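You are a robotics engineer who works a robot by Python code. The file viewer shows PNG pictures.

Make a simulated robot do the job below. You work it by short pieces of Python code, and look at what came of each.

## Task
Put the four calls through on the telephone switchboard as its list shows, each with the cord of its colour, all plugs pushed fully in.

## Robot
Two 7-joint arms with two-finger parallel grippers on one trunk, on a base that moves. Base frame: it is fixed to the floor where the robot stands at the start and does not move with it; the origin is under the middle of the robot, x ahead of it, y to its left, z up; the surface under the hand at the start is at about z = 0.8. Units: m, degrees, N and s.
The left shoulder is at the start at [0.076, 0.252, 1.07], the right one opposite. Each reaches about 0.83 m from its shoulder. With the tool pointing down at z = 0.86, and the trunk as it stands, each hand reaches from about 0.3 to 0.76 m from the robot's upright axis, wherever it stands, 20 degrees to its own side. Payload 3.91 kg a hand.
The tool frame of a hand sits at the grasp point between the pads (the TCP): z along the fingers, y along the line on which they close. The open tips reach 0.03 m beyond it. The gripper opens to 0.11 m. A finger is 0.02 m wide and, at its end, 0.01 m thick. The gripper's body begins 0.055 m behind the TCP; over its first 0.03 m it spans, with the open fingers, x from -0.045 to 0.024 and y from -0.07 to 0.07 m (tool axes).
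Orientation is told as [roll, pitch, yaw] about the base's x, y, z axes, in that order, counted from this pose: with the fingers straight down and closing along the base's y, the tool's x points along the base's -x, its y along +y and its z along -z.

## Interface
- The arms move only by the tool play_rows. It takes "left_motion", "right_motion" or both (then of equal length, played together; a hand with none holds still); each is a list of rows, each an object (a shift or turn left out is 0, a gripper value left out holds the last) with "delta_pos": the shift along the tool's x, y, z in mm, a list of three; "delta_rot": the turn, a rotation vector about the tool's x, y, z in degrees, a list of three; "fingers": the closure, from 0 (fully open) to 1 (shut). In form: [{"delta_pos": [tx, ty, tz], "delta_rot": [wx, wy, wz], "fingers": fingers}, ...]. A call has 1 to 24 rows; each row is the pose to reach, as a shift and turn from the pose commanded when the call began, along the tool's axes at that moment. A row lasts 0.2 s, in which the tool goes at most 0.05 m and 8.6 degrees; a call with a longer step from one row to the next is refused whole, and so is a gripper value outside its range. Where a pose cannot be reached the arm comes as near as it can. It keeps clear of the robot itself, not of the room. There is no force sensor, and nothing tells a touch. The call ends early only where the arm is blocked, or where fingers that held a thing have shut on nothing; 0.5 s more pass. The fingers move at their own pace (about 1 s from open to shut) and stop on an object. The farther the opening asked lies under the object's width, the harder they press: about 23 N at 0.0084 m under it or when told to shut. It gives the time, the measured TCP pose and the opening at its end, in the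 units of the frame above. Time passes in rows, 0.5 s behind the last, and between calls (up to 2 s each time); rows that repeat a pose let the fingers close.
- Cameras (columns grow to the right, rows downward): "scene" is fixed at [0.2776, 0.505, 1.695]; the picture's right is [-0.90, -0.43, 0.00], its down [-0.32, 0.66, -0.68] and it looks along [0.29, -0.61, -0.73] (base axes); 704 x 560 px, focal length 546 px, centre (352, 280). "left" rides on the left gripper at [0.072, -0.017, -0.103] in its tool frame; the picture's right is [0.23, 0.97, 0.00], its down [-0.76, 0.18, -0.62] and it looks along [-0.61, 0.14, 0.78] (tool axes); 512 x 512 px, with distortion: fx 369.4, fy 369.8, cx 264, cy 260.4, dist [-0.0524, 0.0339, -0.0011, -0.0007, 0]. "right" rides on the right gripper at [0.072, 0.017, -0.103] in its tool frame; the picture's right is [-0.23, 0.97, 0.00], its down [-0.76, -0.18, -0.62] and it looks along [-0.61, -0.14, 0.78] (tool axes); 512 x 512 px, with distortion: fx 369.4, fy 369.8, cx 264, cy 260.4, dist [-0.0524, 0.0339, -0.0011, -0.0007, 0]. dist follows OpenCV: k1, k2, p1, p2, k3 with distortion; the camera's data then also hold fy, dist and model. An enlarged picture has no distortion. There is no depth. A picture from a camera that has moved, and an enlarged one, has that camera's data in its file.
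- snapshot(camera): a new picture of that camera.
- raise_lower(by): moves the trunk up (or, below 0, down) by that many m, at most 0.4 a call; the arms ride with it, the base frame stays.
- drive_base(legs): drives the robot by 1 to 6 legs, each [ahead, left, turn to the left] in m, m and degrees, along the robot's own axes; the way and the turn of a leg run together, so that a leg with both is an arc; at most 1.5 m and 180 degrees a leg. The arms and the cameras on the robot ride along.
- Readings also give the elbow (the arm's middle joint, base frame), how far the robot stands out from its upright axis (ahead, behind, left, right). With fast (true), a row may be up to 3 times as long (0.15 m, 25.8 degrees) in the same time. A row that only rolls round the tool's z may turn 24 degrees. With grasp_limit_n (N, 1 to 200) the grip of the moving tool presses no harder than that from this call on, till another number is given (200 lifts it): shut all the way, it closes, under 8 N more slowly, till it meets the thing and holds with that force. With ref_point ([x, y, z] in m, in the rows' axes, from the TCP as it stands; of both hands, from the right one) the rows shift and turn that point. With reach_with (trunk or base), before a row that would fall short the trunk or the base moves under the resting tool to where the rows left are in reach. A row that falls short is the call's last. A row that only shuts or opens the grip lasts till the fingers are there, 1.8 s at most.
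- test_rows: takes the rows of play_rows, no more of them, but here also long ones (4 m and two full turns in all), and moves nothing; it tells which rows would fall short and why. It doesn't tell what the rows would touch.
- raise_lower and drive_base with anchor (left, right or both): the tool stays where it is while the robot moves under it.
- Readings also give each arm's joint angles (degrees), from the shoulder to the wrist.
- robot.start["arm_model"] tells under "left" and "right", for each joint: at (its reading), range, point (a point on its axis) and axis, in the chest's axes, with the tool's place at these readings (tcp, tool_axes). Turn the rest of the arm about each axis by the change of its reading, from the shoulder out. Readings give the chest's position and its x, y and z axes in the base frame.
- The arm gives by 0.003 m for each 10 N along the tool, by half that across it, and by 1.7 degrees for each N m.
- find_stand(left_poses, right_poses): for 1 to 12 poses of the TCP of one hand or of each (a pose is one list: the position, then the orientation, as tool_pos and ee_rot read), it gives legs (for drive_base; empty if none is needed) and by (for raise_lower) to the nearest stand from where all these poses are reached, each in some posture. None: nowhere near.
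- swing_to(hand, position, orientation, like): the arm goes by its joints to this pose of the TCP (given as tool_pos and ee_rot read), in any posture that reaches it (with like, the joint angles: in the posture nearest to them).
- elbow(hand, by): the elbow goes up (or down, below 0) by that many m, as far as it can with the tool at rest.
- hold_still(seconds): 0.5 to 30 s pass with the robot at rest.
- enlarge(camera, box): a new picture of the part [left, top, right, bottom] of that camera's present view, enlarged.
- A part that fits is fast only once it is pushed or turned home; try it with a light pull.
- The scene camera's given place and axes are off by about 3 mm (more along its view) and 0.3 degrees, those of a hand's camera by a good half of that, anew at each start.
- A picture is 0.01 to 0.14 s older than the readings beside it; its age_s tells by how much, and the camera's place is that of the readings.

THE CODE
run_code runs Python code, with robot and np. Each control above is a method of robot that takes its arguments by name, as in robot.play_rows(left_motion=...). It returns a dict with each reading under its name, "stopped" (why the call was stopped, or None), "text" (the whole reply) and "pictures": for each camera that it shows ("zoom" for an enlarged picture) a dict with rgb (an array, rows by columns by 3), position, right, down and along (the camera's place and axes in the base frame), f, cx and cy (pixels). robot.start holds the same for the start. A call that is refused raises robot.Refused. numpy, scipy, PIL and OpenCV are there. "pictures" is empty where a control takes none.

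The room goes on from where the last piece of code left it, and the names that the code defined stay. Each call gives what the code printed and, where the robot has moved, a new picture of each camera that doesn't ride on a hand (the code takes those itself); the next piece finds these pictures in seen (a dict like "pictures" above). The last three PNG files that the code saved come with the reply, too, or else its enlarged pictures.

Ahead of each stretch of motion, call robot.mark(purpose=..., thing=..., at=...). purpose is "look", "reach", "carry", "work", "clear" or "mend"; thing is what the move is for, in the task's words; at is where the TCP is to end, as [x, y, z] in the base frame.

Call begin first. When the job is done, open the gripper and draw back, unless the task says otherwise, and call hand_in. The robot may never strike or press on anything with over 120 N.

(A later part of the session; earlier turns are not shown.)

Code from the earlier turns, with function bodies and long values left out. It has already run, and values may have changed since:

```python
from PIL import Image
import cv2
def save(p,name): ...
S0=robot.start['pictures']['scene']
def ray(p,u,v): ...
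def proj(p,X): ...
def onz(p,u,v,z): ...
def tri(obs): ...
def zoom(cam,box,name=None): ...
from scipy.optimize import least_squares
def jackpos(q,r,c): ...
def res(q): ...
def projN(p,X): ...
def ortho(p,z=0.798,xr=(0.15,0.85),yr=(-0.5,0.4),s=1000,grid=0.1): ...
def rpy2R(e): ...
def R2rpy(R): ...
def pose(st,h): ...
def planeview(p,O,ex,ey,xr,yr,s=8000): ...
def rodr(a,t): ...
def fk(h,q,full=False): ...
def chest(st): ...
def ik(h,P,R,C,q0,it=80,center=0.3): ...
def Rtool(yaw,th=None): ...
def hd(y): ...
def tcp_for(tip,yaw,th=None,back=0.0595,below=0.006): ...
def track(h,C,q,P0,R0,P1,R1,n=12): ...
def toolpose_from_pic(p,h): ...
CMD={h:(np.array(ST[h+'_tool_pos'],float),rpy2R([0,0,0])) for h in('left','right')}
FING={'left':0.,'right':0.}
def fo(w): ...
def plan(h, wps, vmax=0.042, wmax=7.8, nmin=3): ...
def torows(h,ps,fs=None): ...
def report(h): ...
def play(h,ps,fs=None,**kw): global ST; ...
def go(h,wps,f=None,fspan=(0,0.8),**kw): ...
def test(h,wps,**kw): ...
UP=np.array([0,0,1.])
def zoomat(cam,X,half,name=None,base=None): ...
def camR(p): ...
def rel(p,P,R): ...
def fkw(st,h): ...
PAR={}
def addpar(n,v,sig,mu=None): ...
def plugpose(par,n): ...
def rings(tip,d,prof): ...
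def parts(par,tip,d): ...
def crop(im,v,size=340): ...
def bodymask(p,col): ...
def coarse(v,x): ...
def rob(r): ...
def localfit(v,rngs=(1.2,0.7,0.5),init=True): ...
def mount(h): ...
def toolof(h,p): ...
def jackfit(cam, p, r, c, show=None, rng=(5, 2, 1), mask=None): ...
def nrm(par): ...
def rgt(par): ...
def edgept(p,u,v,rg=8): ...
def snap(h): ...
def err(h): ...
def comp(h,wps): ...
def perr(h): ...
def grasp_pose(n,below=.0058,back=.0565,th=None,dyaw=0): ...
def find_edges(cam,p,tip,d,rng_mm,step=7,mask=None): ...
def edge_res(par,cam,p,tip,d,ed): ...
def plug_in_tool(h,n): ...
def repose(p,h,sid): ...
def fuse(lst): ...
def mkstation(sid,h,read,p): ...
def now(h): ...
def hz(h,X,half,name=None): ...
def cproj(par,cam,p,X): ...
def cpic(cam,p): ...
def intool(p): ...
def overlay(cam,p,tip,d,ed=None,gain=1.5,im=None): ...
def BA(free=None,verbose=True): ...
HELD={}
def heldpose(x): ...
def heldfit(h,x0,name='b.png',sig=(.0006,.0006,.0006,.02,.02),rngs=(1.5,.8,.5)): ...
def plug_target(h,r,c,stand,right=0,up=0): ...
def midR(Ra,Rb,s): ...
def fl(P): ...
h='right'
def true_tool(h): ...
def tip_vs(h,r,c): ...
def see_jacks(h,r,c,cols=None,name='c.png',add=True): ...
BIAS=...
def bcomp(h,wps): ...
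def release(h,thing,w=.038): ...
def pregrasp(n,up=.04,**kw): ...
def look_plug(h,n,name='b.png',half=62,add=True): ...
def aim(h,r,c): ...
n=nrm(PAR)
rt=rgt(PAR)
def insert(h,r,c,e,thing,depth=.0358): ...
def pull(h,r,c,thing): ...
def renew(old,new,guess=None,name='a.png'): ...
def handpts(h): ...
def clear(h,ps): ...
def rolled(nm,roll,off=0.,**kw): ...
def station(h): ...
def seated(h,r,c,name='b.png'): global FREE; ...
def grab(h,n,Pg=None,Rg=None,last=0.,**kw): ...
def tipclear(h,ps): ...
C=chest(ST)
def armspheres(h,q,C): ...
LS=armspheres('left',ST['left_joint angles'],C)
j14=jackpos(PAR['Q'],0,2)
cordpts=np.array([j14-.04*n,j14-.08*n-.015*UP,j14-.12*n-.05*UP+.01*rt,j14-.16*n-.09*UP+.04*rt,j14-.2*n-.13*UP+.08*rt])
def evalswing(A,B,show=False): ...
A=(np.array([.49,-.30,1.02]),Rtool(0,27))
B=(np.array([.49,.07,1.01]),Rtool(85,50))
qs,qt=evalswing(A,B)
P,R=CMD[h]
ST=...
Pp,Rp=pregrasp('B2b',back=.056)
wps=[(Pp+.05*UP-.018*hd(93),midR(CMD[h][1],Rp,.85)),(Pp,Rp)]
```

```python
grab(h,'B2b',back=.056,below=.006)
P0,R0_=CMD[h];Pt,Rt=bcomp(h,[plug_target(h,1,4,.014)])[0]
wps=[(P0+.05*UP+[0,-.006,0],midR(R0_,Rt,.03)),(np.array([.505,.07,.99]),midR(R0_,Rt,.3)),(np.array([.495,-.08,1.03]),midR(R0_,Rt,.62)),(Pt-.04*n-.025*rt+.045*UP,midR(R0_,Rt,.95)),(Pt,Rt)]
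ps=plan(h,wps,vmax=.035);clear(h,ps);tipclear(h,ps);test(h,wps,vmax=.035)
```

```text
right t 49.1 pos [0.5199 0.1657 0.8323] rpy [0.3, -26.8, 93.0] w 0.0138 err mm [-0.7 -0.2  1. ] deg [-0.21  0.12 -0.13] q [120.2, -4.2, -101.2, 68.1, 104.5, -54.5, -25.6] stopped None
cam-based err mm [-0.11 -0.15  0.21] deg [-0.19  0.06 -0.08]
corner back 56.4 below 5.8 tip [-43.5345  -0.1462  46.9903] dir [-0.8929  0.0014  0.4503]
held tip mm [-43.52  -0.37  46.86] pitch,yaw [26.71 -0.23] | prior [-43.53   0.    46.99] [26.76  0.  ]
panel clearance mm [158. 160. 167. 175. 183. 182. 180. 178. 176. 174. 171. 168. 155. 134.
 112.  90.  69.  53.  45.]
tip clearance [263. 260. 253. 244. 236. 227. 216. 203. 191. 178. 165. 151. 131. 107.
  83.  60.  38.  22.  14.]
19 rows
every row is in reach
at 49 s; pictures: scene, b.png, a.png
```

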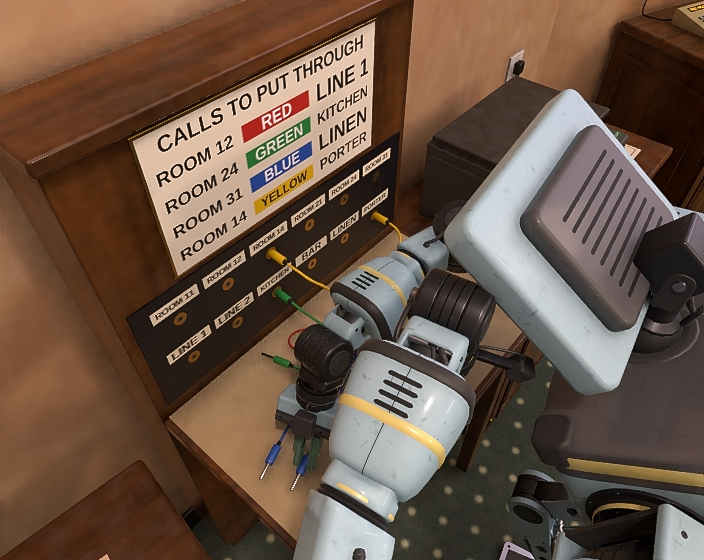

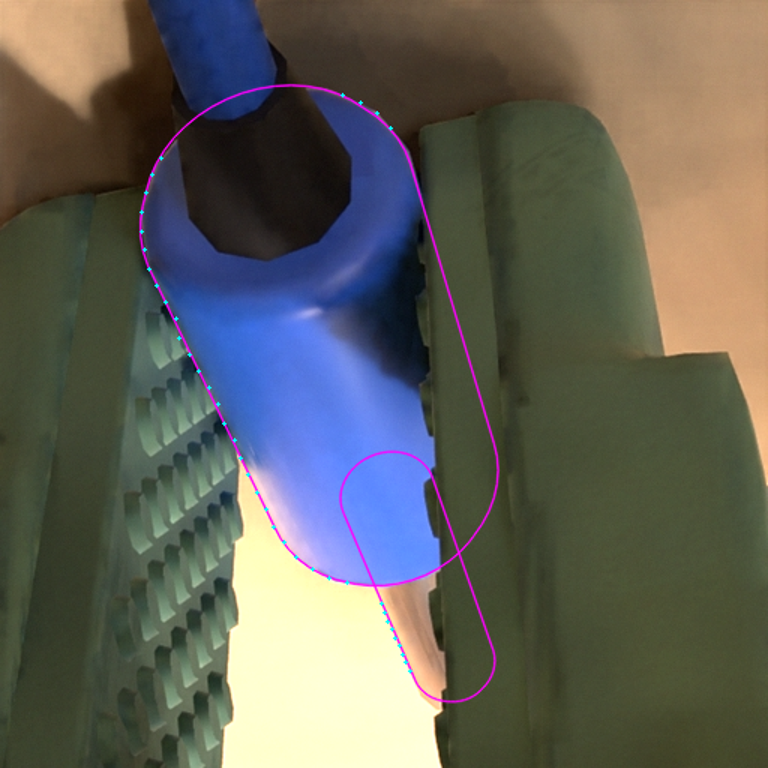

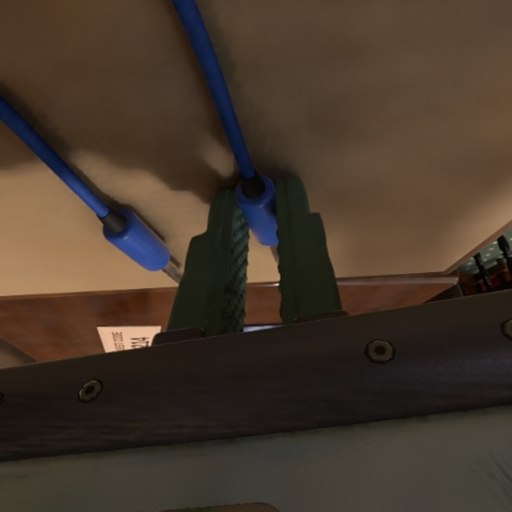

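```python
FILLED={(1,2),(0,2),(1,5)}
_see=see_jacks
def see_jacks(h,r,c,cols=None,name='c.png',add=True):
    cols=[k for k in (cols or [(r,k) for k in (c-1,c,c+1) if 0<=k<6]) if k not in FILLED]
    if r==0: cols+=[(1,k) for k in(c-1,c+1) if 0<=k<6 and (1,k) not in FILLED]
    if cols: _see(h,r,c,cols,name,add)
robot.mark(purpose='carry',thing='blue plug to the LINEN jack',at=fl(plug_target(h,1,4,.014)[0]))
go(h,wps,vmax=.035)
e=aim(h,1,4)
```

```text
right t 53.3 pos [ 0.5872 -0.2423  0.9238] rpy [-0.2, -26.7, -14.7] w 0.0138 err mm [ 0.4  0.3 -0.2] deg [-0.17  0.05  0.17] q [141.3, 44.1, -111.3, 106.8, 74.5, -73.1, 80.3] stopped None
cam-based err mm [ 0.06  0.13 -0.08] deg [-0.17  0.02  0.18]
held tip mm [-43.43  -0.14  46.85] pitch,yaw [26.71  0.  ] | prior [-43.52  -0.37  46.86] [26.71 -0.23]
jack BAR offset mm (right,up,radius) [ 1.01  0.16 12.11] 120
jack LINEN offset mm (right,up,radius) [ 0.67  0.1  12.16] 38
cost 1.1255572229221695 10
sr53.3 [ 0.58 -0.23 -0.53  0.08  0.29 -0.1 ] +- [0.21 0.19 0.33 0.77 0.77 0.75]
tip in -14.42 right -1.00 up 0.02 mm; dir right -0.20 up 0.02 deg
tip in -14.51 right -1.23 up -0.01 mm; dir right -0.43 up 0.03 deg
at 53 s; pictures: scene, a.png, b.png, c.png
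```

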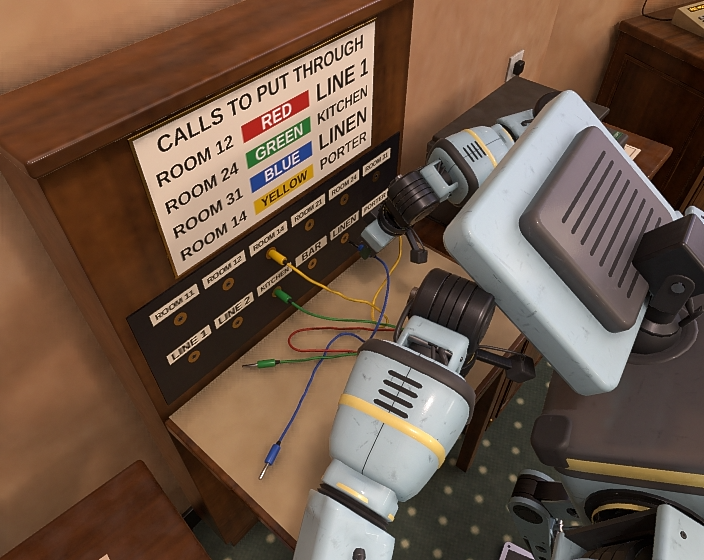

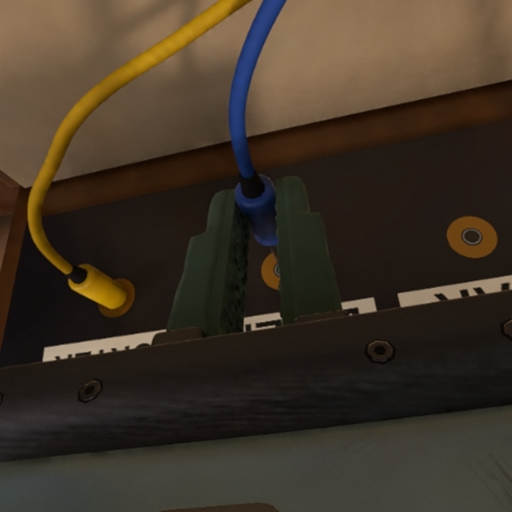

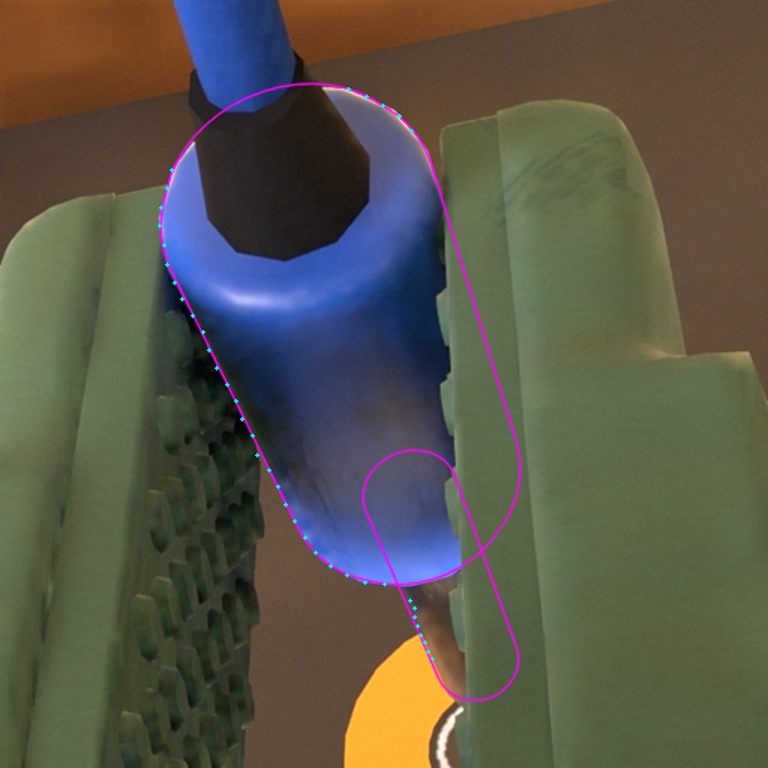

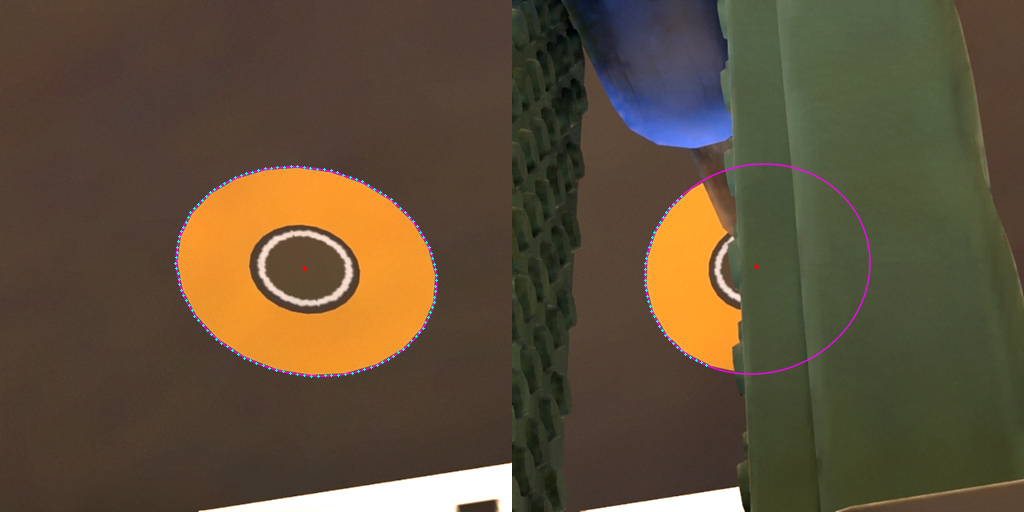

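```python
insert(h,1,4,e,'push the blue plug into LINEN',depth=.0363)
zoomat('scene',jackpos(PAR['Q'],1,4),35,'a.png');
```

```text
right t 55.7 pos [ 0.6282 -0.2554  0.9237] rpy [-0.1, -25.7, -15.0] w 0.0138 err mm [-7.3  1.7 -0.3] deg [ 0.17  1.   -0.09] q [139.4, 41.0, -111.1, 95.3, 77.8, -70.5, 72.1] stopped None
cam-based err mm [-7.83  2.14 -0.19] deg [ 0.11  0.99 -0.02]
jack BAR offset mm (right,up,radius) [ 1.16 -0.49 12.14] 66
tip in 28.00 right 0.06 up -0.64 mm; dir right -0.22 up -0.98 deg
at 56 s; pictures: scene, c.png, b.png, a.png
```

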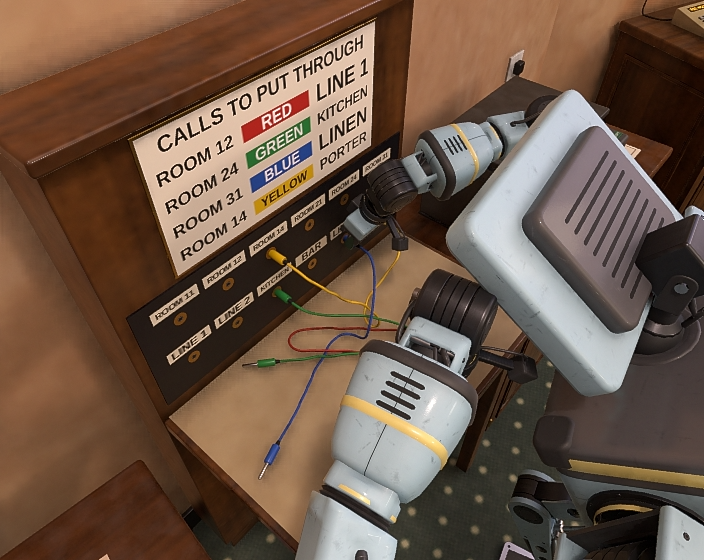

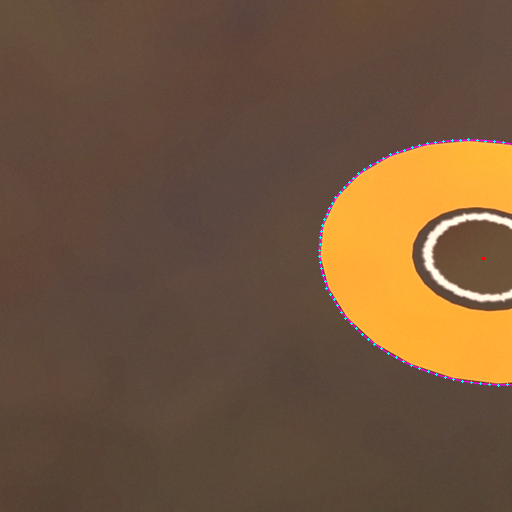

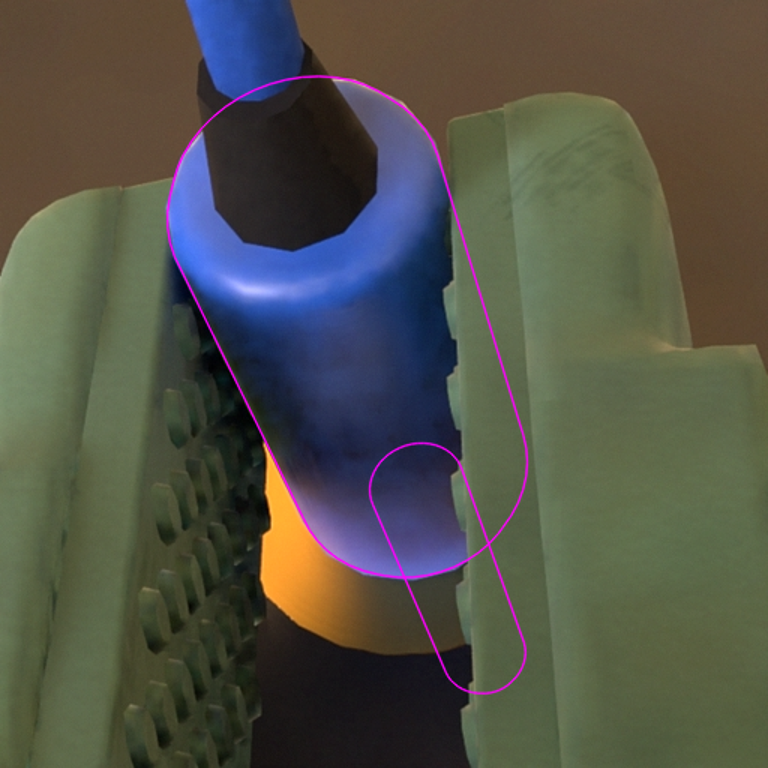

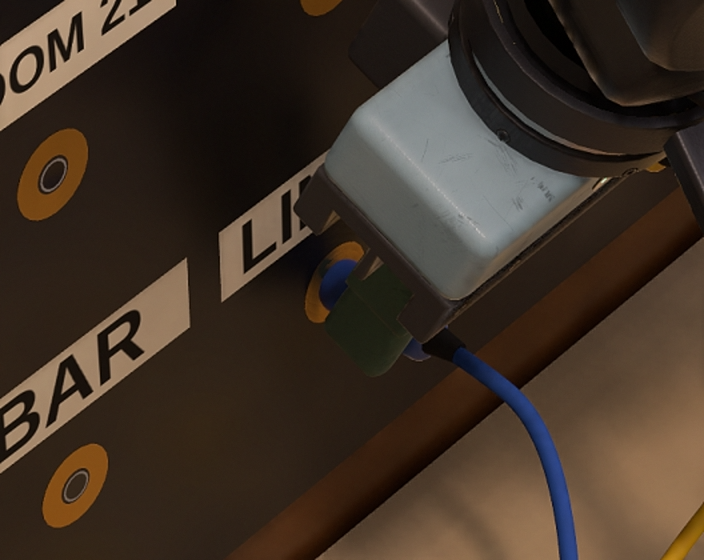

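```python
pull(h,1,4,'light pull on the blue plug in LINEN');FILLED.add((1,4))
Sx=cpic('scene',snap('scene'));a=onz(Sx,243,365,.809);b=onz(Sx,280,362,.809)
renew('G1','G1b',[a[0],a[1],0,np.arctan2(*(a-b)[1::-1]),0])
Zs3=zoom('scene',[230,240,420,390],'b.png');Zl3=zoom('left',[0,60,260,320],'c.png')
```

```text
right t 56.3 pos [ 0.6273 -0.2545  0.9229] rpy [0.1, -26.8, -15.2] w 0.0138 err mm [ 1.3 -0.  -1.1] deg [ 0.06 -0.11 -0.2 ] q [139.5, 41.7, -111.0, 97.0, 76.2, -70.4, 73.7] stopped None
cam-based err mm [ 1.24  0.1  -1.08] deg [ 0.08 -0.09 -0.11]
jack BAR offset mm (right,up,radius) [ 0.56 -0.65 12.16] 66
tip in 28.04 right 0.09 up -0.42 mm; dir right -0.13 up 0.07 deg
cost 2.5704084500750897 61
G1b [720.78  57.76   0.   618.68  -0.12] +- [ 0.37  0.44  0.3  10.14  5.99]
was [ 0.7     0.024  -0.0001  0.1003 -0.0024]
at 56 s; pictures: scene, a.png, b.png, c.png
```

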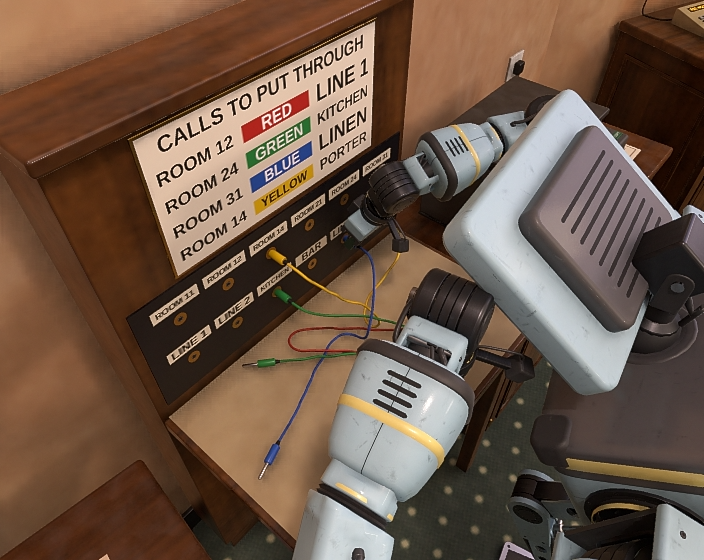

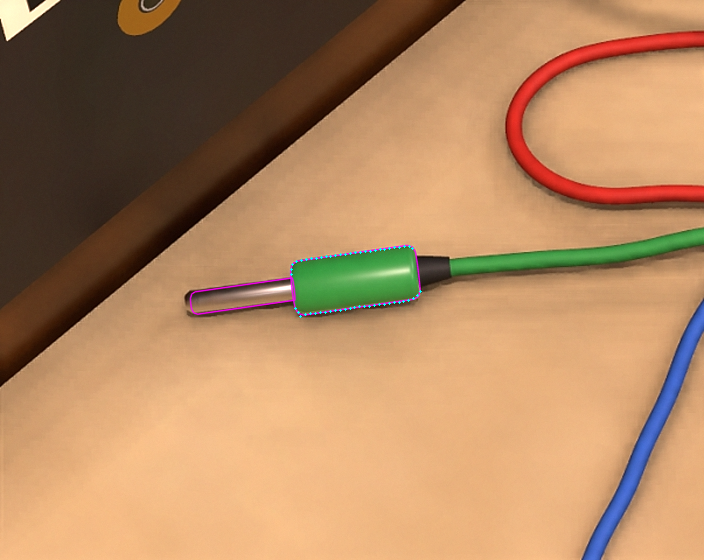

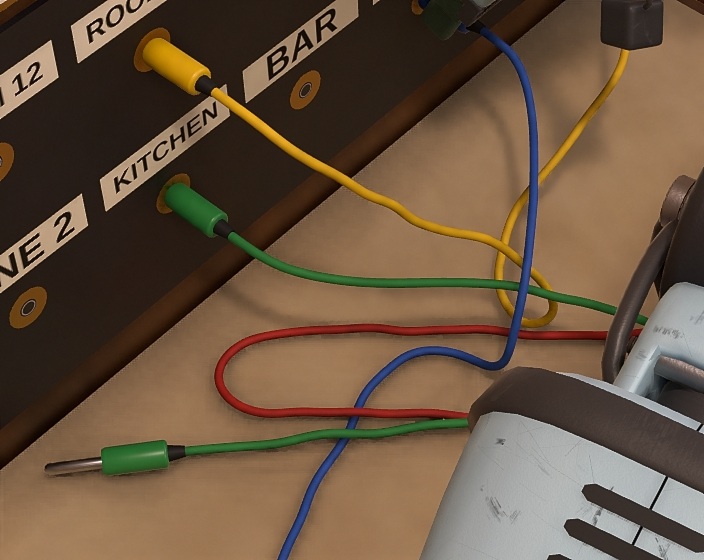

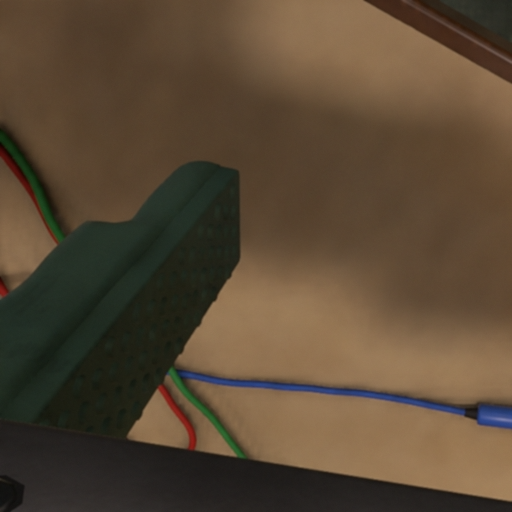

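```python
def boxd(X,lo,hi): return np.linalg.norm(np.maximum(0,np.maximum(np.array(lo)-X,X-np.array(hi))),axis=-1)
def handdist(h,P,R,X):
    sg=1 if h=='right' else -1;Y=(X-P)@R
    return dict(block=boxd(Y,(-.024,-.056,-.103),(.024,.056,-.055)).min(),box=boxd(Y,(-.046,-.02,-.103),(0,.02,-.058)).min(),
      neck=np.hypot(np.maximum(0,np.hypot(Y[:,0],Y[:,1])-.042),np.maximum(0,np.abs(Y[:,2]+.13)-.027)).min(),
      wrist=(np.linalg.norm(Y-[0,0,-.19],axis=1)-.056).min(),cam=(np.linalg.norm(Y-[.083,sg*.02,-.117],axis=1)-.028).min())
def plugpts(rc,L=.045): return np.array([jackpos(PAR['Q'],*rc)-s*nrm(PAR) for s in np.linspace(0,L,10)])
for roll,off,dyaw,th in [(0,0,0,27),(0,.01,0,27),(0,.015,-5,27),(-5,.01,-5,27),(-5,.015,-8,27),(-5,.01,-5,24),(-6,.005,-5,24),(-6,.012,-6,25)]:
    Pg,Rg=rolled('G1b',roll,0,dyaw=dyaw,th=th);Pg=Pg+off*hd(125)
    print(roll,off,dyaw,th,[{k:round((v-.0075)*1000) for k,v in handdist(h,Pg,Rg,plugpts(rc)).items()} for rc in[(1,2),(0,2)]],end=' ');clear(h,[(Pg,Rg)])
q,_=ik(h,Pg,Rg,C,ST['right_joint angles']);print(q,C[0]+fk(h,q,True)[2]@C[1].T)
```

```text
0 0 0 27 [{'block': -1, 'box': 37, 'neck': 21, 'wrist': 59, 'cam': 77}, {'block': 69, 'box': 79, 'neck': 29, 'wrist': 9, 'cam': 121}] panel clearance mm [21.]
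0 0.01 0 27 [{'block': 9, 'box': 47, 'neck': 29, 'wrist': 65, 'cam': 85}, {'block': 71, 'box': 85, 'neck': 37, 'wrist': 18, 'cam': 127}] panel clearance mm [28.]
0 0.015 -5 27 [{'block': 19, 'box': 55, 'neck': 38, 'wrist': 72, 'cam': 97}, {'block': 72, 'box': 88, 'neck': 46, 'wrist': 29, 'cam': 135}] panel clearance mm [36.]
-5 0.01 -5 27 [{'block': 21, 'box': 58, 'neck': 44, 'wrist': 79, 'cam': 99}, {'block': 70, 'box': 91, 'neck': 53, 'wrist': 40, 'cam': 139}] panel clearance mm [38.]
-5 0.015 -8 27 [{'block': 29, 'box': 65, 'neck': 51, 'wrist': 85, 'cam': 108}, {'block': 72, 'box': 95, 'neck': 61, 'wrist': 49, 'cam': 146}] panel clearance mm [44.]
-5 0.01 -5 24 [{'block': 21, 'box': 59, 'neck': 44, 'wrist': 79, 'cam': 96}, {'block': 71, 'box': 93, 'neck': 50, 'wrist': 36, 'cam': 133}] panel clearance mm [34.]
-6 0.005 -5 24 [{'block': 18, 'box': 56, 'neck': 42, 'wrist': 78, 'cam': 93}, {'block': 69, 'box': 91, 'neck': 48, 'wrist': 35, 'cam': 131}] panel clearance mm [32.]
-6 0.012 -6 25 [{'block': 26, 'box': 63, 'neck': 49, 'wrist': 83, 'cam': 102}, {'block': 71, 'box': 95, 'neck': 57, 'wrist': 44, 'cam': 139}] panel clearance mm [39.]
[ 124.5954    1.8168 -108.3195   64.0577   79.616   -57.0266   38.4114] [[ 0.0771 -0.1821  1.0693]
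 [ 0.0771 -0.2521  1.0693]
 [ 0.1767 -0.2553  1.0742]
 [ 0.4106 -0.2341  1.0763]
 [ 0.4839 -0.1649  1.0562]
 [ 0.5836  0.0105  1.0019]
 [ 0.6069  0.0177  0.9526]]
at 56 s; pictures: none, as the robot has not moved
```

```python
def plugclear(h,ps): print('plug clearance',[round((min(min(handdist(h,P,R,plugpts(rc,.07)).values()) for rc in FILLED)-.0075)*1000) for P,R in ps])
def g1pose():
    Pg,Rg=rolled('G1b',-5,0,dyaw=-3,below=.0058,back=.056);return Pg+.008*hd(125),Rg
Pg,Rg=g1pose();Pp,Rp=Pg+.04*UP-.008*hd(32)+.003*hd(125),Rg;P,R=CMD[h]
wps=[(P+.035*UP-.025*n,R),(np.array([.505,-.14,1.03]),midR(R,Rp,.25)),(np.array([.55,.03,.99]),midR(R,Rp,.8)),(Pp+.035*UP-.035*n-.006*rt,Rp),(Pp,Rp)]
ps=plan(h,wps);clear(h,ps);plugclear(h,ps+[(Pg,Rg)]);test(h,wps)
print([round(min(handdist(h,P_,R_,cordpts).values())*1000) for P_,R_ in ps])
```

```text
panel clearance mm [ 12.  32.  62.  93. 123. 148. 157. 161. 163. 162. 152. 127. 101.  75.
  53.  42.]
plug clearance [68, 98, 131, 141, 150, 157, 151, 140, 126, 110, 88, 59, 44, 34, 22, 10, 0]
16 rows
every row is in reach
[139, 142, 146, 151, 159, 163, 158, 150, 137, 119, 96, 61, 29, 26, 23, 19]
at 56 s; pictures: scene
```

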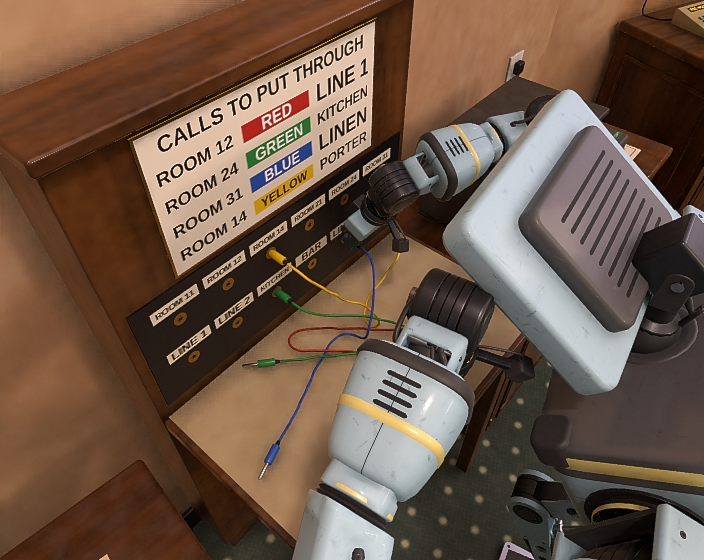

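```python
def g1pose():
    Pg,Rg=rolled('G1b',-5,0,dyaw=-5,below=.0058,back=.056);return Pg+.012*hd(125),Rg
Pg,Rg=g1pose();Pp,Rp=Pg+.04*UP-.008*n+.003*hd(125),Rg;P,R=CMD[h]
wps=[(P+.035*UP-.025*n,R),(np.array([.505,-.14,1.03]),midR(R,Rp,.25)),(np.array([.55,.03,.99]),midR(R,Rp,.8)),(Pp+.035*UP-.035*n-.006*rt,Rp),(Pp,Rp)]
ps=plan(h,wps);plugclear(h,ps+[(Pg,Rg)])
release(h,'blue plug in LINEN',w=.038)
robot.mark(purpose='reach',thing='second plug of the green cord',at=fl(Pg))
go(h,wps,f=fo(.05),fspan=(.2,.7))
look_plug(h,'G1b');zoom('scene',[220,240,400,385],'c.png');
```

```text
plug clearance [70, 100, 136, 142, 152, 156, 145, 133, 119, 96, 69, 54, 46, 31, 17, 6]
right t 56.9 pos [ 0.6267 -0.255   0.9235] rpy [0.2, -26.8, -15.1] w 0.0381 err mm [ 0.7 -0.5 -0.5] deg [ 0.15 -0.13 -0.05] q [139.5, 41.8, -111.1, 97.1, 76.2, -70.4, 73.7] stopped None
time: 60.2
left_tool_pos: [0.3371, 0.1421, 1.0796]
left_ee_rot: [0.0, -0.1, 0.0]
left_grip_width: 0.1103
left_joint angles: [141.6, 38.2, -70.6, 125.7, 122.2, -105.1, 94.5]
left_elbow: [0.334, 0.4371, 1.1739]
right_tool_pos: [0.6162, 0.0563, 0.9133]
right_ee_rot: [-5.9, -27.1, 32.4]
right_grip_width: 0.0507
right_joint angles: [133.1, 4.7, -104.1, 77.7, 80.6, -63.4, 46.9]
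right_elbow: [0.4061, -0.2493, 1.1306]
right joints allow a turn about the tool's z of: [130.0, -220.0]
trunk travel left (down, up): [-0.334, 0.181]
robot x, y, heading: [0.0012, -0.0012, -0.1]
stands out: [0.654, 0.31, 0.508, 0.32]
chest position: [0.0579, 0.0003, 1.0795]
chest axes: [[0.8505, 0.0, -0.526], [0.0, 1.0, -0.0001], [0.526, 0.0001, 0.8505]]
stopped in row 15 (left hand): the arm was blocked (arm near the robot's body); the commanded pose is now the measured one
right t 60.2 pos [0.6162 0.0563 0.9133] rpy [-5.9, -27.1, 32.4] w 0.0507 err mm [-38.3  17.   41.8] deg [-0.34  0.05 -0.74] q [133.1, 4.7, -104.1, 77.7, 80.6, -63.4, 46.9] stopped stopped in row 15 (left hand): the arm was blocked (arm near the robot's body); the commanded pose is now the measured one
cam-based err mm [-38.23  16.6   41.87] deg [-0.34  0.03 -0.66]
local [ 0.7211  0.0569 -0.001   0.6066  0.0005] before [ 0.7208  0.0578  0.      0.6187 -0.0001]
cost 6.362103423999425 168
G1b [720.98  57.08  -0.15 607.25   2.06] +- [0.31 0.25 0.28 4.26 5.44]
sr60.2 [ 0.05  0.35  0.09 -0.32  0.1  -0.07] +- [0.26 0.28 0.38 0.75 0.75 0.79]
at 60 s; pictures: scene, a.png, b.png, c.png
```

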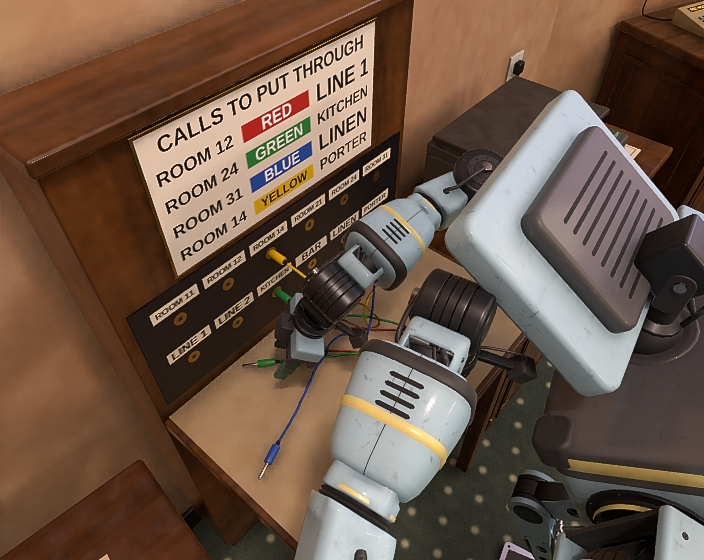

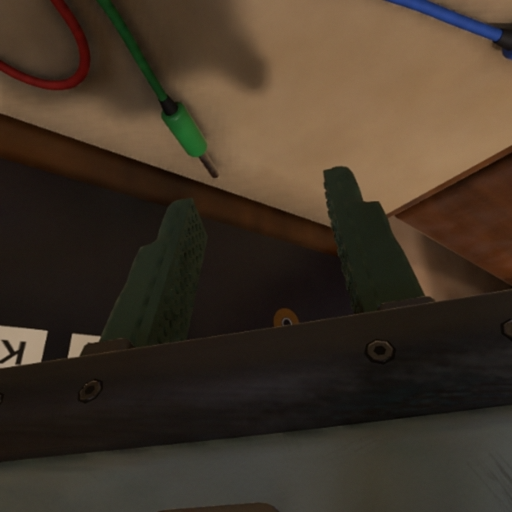

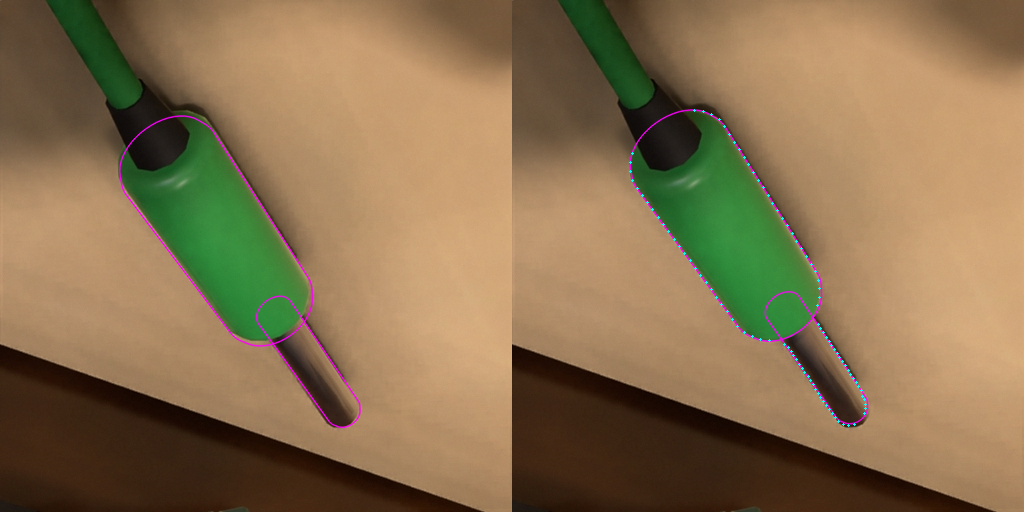

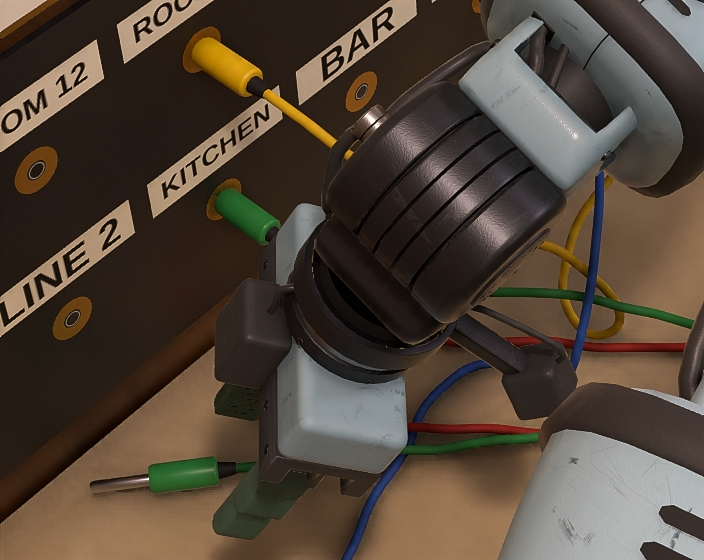

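```python
for i,(P_,R_) in enumerate(ps): print(i+1,P_,np.round(R2rpy(R_),1))
def showseat(rcs,name='a.png'):
    ims=[]
    for rc in rcs:
        X=jackpos(PAR['Q'],*rc);p=zoomat('scene',X-.02*nrm(PAR),35);im=overlay('scene',p,X+PAR['shape'][1]*nrm(PAR),nrm(PAR));ims.append(cv2.resize(im[180:380,252:452],(400,400),interpolation=cv2.INTER_CUBIC))
    ims+=[ims[0]*0]*(-len(ims)%4);Image.fromarray(np.vstack([np.hstack(ims[i:i+4]) for i in range(0,len(ims),4)])).save(name)
showseat([(0,2),(1,2)])
CMD[h]=pose(ST,h);CMD['left']=pose(ST,'left')
test(h,[(Pp,Rp),(Pg,Rg)],vmax=.02)
Pl,Rl=CMD['left'];test('left',[(Pl+[.02,.06,-.01],Rl)])
zoom('scene',[340,200,640,440],'b.png')
Sn=snap('scene');Image.fromarray(np.clip(np.abs(Sn['rgb'].astype(int)-S0['rgb'])*3,0,255).astype(np.uint8)).save('c.png')
```

```text
1 [ 0.6172 -0.253   0.9382] [ -0.  -26.7 -15. ]
2 [ 0.597  -0.2459  0.9638] [ -0.1 -26.7 -14.4]
3 [ 0.568  -0.2279  0.9881] [ -0.4 -26.9 -11.5]
4 [ 0.5402 -0.2036  1.0078] [ -0.7 -27.   -8.8]
5 [ 0.516  -0.1733  1.0234] [ -1.  -27.1  -6. ]
6 [ 0.5051 -0.1343  1.0299] [ -1.4 -27.3  -2. ]
7 [ 0.5095 -0.0928  1.0263] [ -2.1 -27.5   4.1]
8 [ 0.5174 -0.0522  1.0195] [ -2.8 -27.5   9.3]
9 [ 0.5283 -0.0129  1.01  ] [ -3.4 -27.6  14.6]
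10 [0.5442 0.023  0.9955] [ -4.2 -27.6  21.1]
11 [0.5687 0.0415 0.9694] [ -4.8 -27.5  26.5]
12 [0.595  0.0506 0.9381] [ -5.2 -27.4  29.7]
13 [0.6222 0.0543 0.9065] [ -5.6 -27.3  33. ]
14 [0.6441 0.0464 0.8826] [ -5.6 -27.3  33. ]
15 [0.6545 0.0393 0.8715] [ -5.6 -27.3  33. ]
7 rows
every row is in reach
3 rows
every row is in reach
at 60 s; pictures: scene, a.png, b.png, c.png
```

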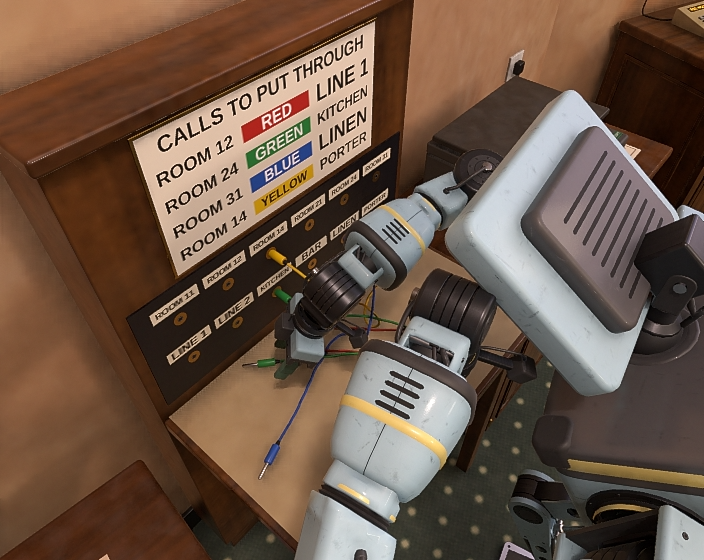

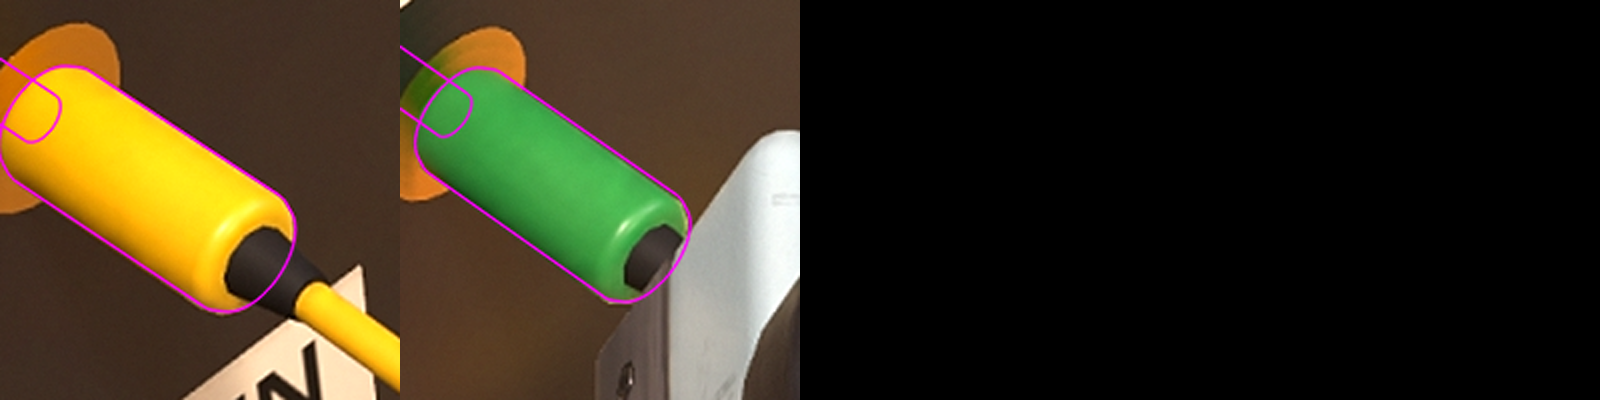

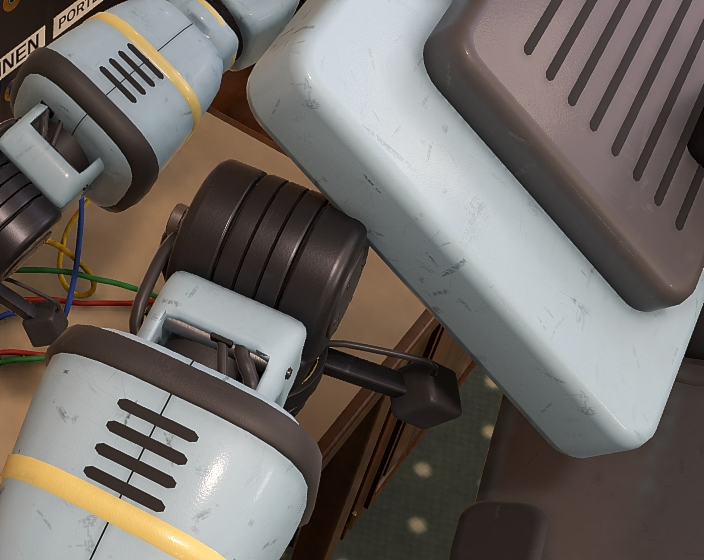

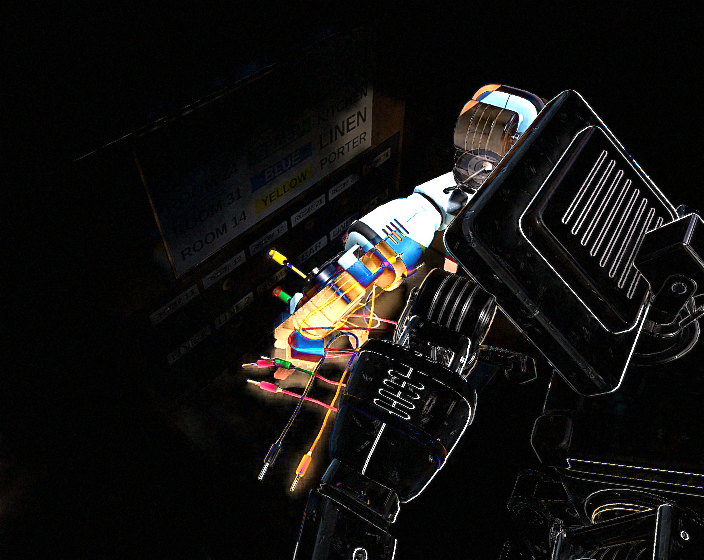

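```python
print(true_tool(h)[0],pose(ST,h)[0],fkw(ST,h)[0])
CMD[h]=true_tool(h)
Pg,Rg=g1pose();Pp=Pg+.035*UP-.008*n+.003*hd(125)
ps=plan(h,[(Pp,Rg),(Pg+.013*UP,Rg),(Pg+.002*UP,Rg)],vmax=.022);fs=[FING[h]]*len(ps)
robot.mark(purpose='reach',thing='second plug of the green cord',at=fl(Pg))
play(h,ps+[(Pg+.001*UP,Rg),(Pg,Rg),(Pg,Rg)],fs+[fo(.036),fo(.024),1.0]);perr(h)
tt,dd=plug_in_tool(h,'G1b')
def heldfit(h,x0,name='b.png',sig=(.0006,.0006,.0006,.02,.02),rngs=(1.5,.8,.5)):
    # sig: along the plug, sideways, across (height), pitch, yaw
    P,R=now(h);t,d=heldpose(x0);p=intool(hz(h,P+R@np.array([-.008,0,.029]),55));sg=1 if h=='right' else -1
    w=ST[h+'_grip_width']/2;M=np.eye(5);M[:3,:3]=[d,[0,1,0],np.cross(d,[0,1,0])]
    a,b=cproj(PAR,h,p,np.array([P+R@[.0095,sg*(w-.0007),.026],P+R@[.0095,sg*(w-.0007),-.03]]))
    mask=lambda x:sg*((b-a)[0]*(x[1]-a[1])-(b-a)[1]*(x[0]-a[0]))>0
    W=lambda x:(P+R@heldpose(x)[0],R@heldpose(x)[1]);x=x0.copy()
    for rg in rngs:
        ed,sc=find_edges(h,p,*W(x),rg,mask=mask)
        x=least_squares(lambda y:np.r_[rob(edge_res(PAR,h,p,*W(y),ed)/sc/(.2*rg+.05))*.5,M@(y-x0)/sig],x,x_scale=[.001,.001,.001,.02,.02]).x
    print('held tip mm',np.round(x[:3]*1000,2),'pitch,yaw',np.round(np.degrees(x[3:]),2),'| prior',np.round(x0[:3]*1000,2),np.round(np.degrees(x0[3:]),2))
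    im=overlay(h,p,*W(x),ed,gain=1.7)
    if name: Image.fromarray(im).resize((768,768),Image.BICUBIC).save(name)
    return x,im
HELD[h],_=heldfit(h,np.array([tt[0],0,tt[2],np.arctan2(dd[2],-dd[0]),0]),sig=(.002,.0005,.0007,.006,.01));save(snap(h),'a.png')
P,R=now(h);t,d=heldpose(HELD[h]);p=zoomat('scene',P+R@t,35);Image.fromarray(overlay('scene',p,P+R@t,R@d)).save('c.png')
```

```text
[0.6164 0.0561 0.9136] [0.6162 0.0563 0.9133] [0.6162 0.0565 0.9122]
right t 63.1 pos [0.6637 0.0345 0.8323] rpy [-5.5, -27.1, 32.4] w 0.0133 err mm [-0.  -0.2  0.8] deg [-0.04  0.24  0.09] q [123.6, 3.4, -106.8, 65.6, 77.5, -55.9, 38.7] stopped None
cam-based err mm [-0.07 -0.11  0.29] deg [-0.07  0.15  0.09]
corner back 56.2 below 5.5 tip [-43.3786  -7.0507  48.8016] dir [-0.8899  0.0852  0.4481]
held tip mm [-43.22  -0.3   48.35] pitch,yaw [26.74 -0.1 ] | prior [-43.38   0.    48.8 ] [26.73  0.  ]
at 63 s; pictures: scene, b.png, a.png, c.png
```

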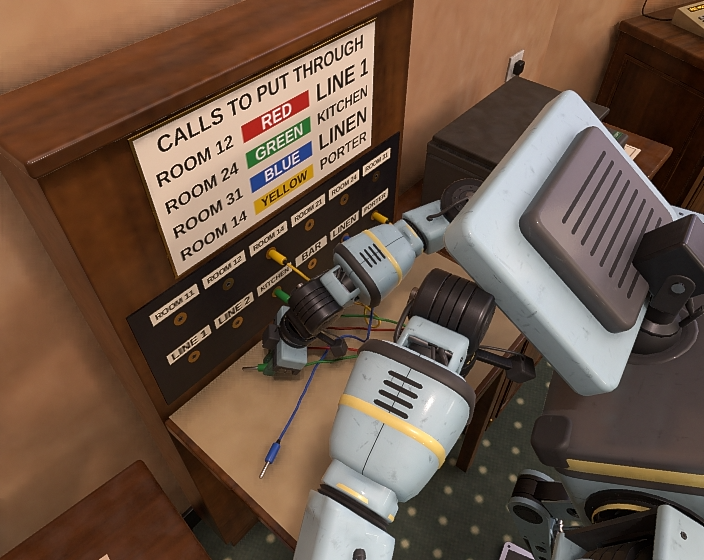

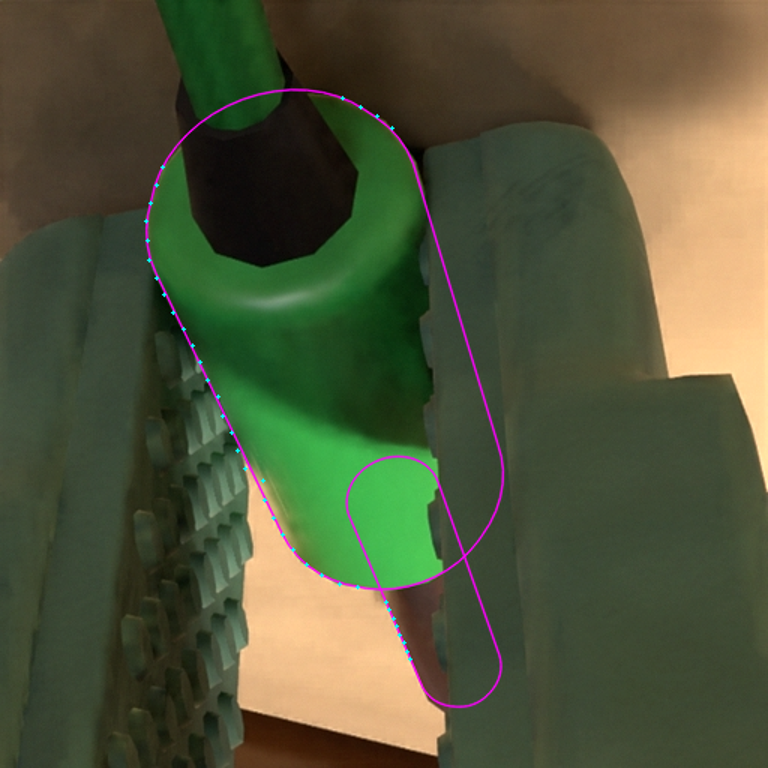

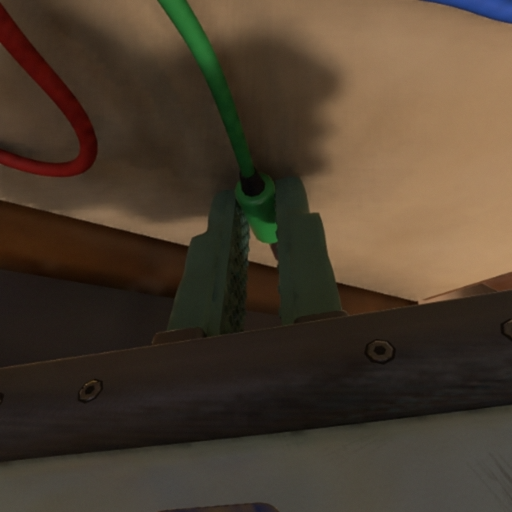

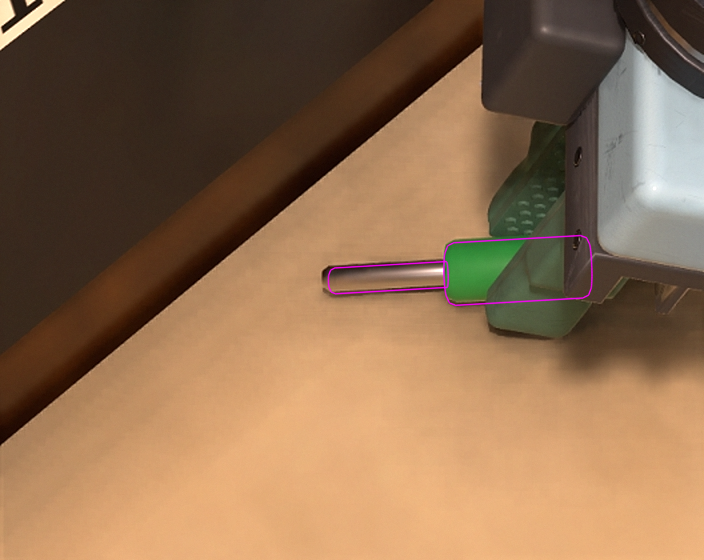

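```python
P0,R0_=CMD[h];Pt,Rt=bcomp(h,[plug_target(h,0,4,.015)])[0]
wps=[(P0+.035*UP-.01*n+.003*hd(125),R0_),(np.array([.595,.05,.945]),midR(R0_,Rt,.2)),(np.array([.545,-.01,1.03]),midR(R0_,Rt,.5)),(np.array([.53,-.13,1.05]),midR(R0_,Rt,.85)),(Pt-.03*n-.008*rt+.004*UP,Rt),(Pt,Rt)]
ps=plan(h,wps,vmax=.033);tipclear(h,ps);plugclear(h,ps);test(h,wps,vmax=.033)
robot.mark(purpose='carry',thing='green plug to the ROOM 24 jack',at=fl(plug_target(h,0,4,.015)[0]))
go(h,wps,vmax=.033)
if not ST['stopped']: e=aim(h,0,4)
```

```text
tip clearance [ 31.  40.  55.  73.  91. 103. 111. 117. 119. 116. 111. 105.  97.  85.
  69.  49.  27.  15.]
plug clearance [9, 16, 34, 44, 52, 64, 81, 101, 122, 131, 138, 143, 144, 147, 151, 157, 158, 156]
18 rows
every row is in reach
right t 67.2 pos [ 0.5872 -0.2434  1.0298] rpy [0.2, -26.6, -15.1] w 0.0133 err mm [ 1.7 -1.2 -0.6] deg [0.21 0.09 0.08] q [149.0, 43.9, -103.7, 102.4, 84.8, -82.9, 72.6] stopped None
cam-based err mm [ 0.41 -0.49 -0.23] deg [0.2  0.09 0.07]
held tip mm [-43.21  -0.16  48.32] pitch,yaw [26.78  0.05] | prior [-43.22  -0.3   48.35] [26.74 -0.1 ]
jack ROOM 21 offset mm (right,up,radius) [-1.08  0.29 12.16] 120
jack ROOM 24 offset mm (right,up,radius) [-0.82  0.16 12.22] 31
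jack ROOM 31 offset mm (right,up,radius) [-0.48  0.13 12.13] 120
jack BAR offset mm (right,up,radius) [-1.2  -0.06 12.24] 120
cost 1.9061737281352764 14
sr67.2 [-0.7  -0.04  0.76 -0.11 -0.34 -0.37] +- [0.19 0.17 0.17 0.72 0.74 0.57]
tip in -14.02 right 1.06 up -0.79 mm; dir right -0.06 up -0.14 deg
tip in -14.04 right 0.92 up -0.77 mm; dir right -0.21 up -0.18 deg
at 67 s; pictures: scene, a.png, b.png
```

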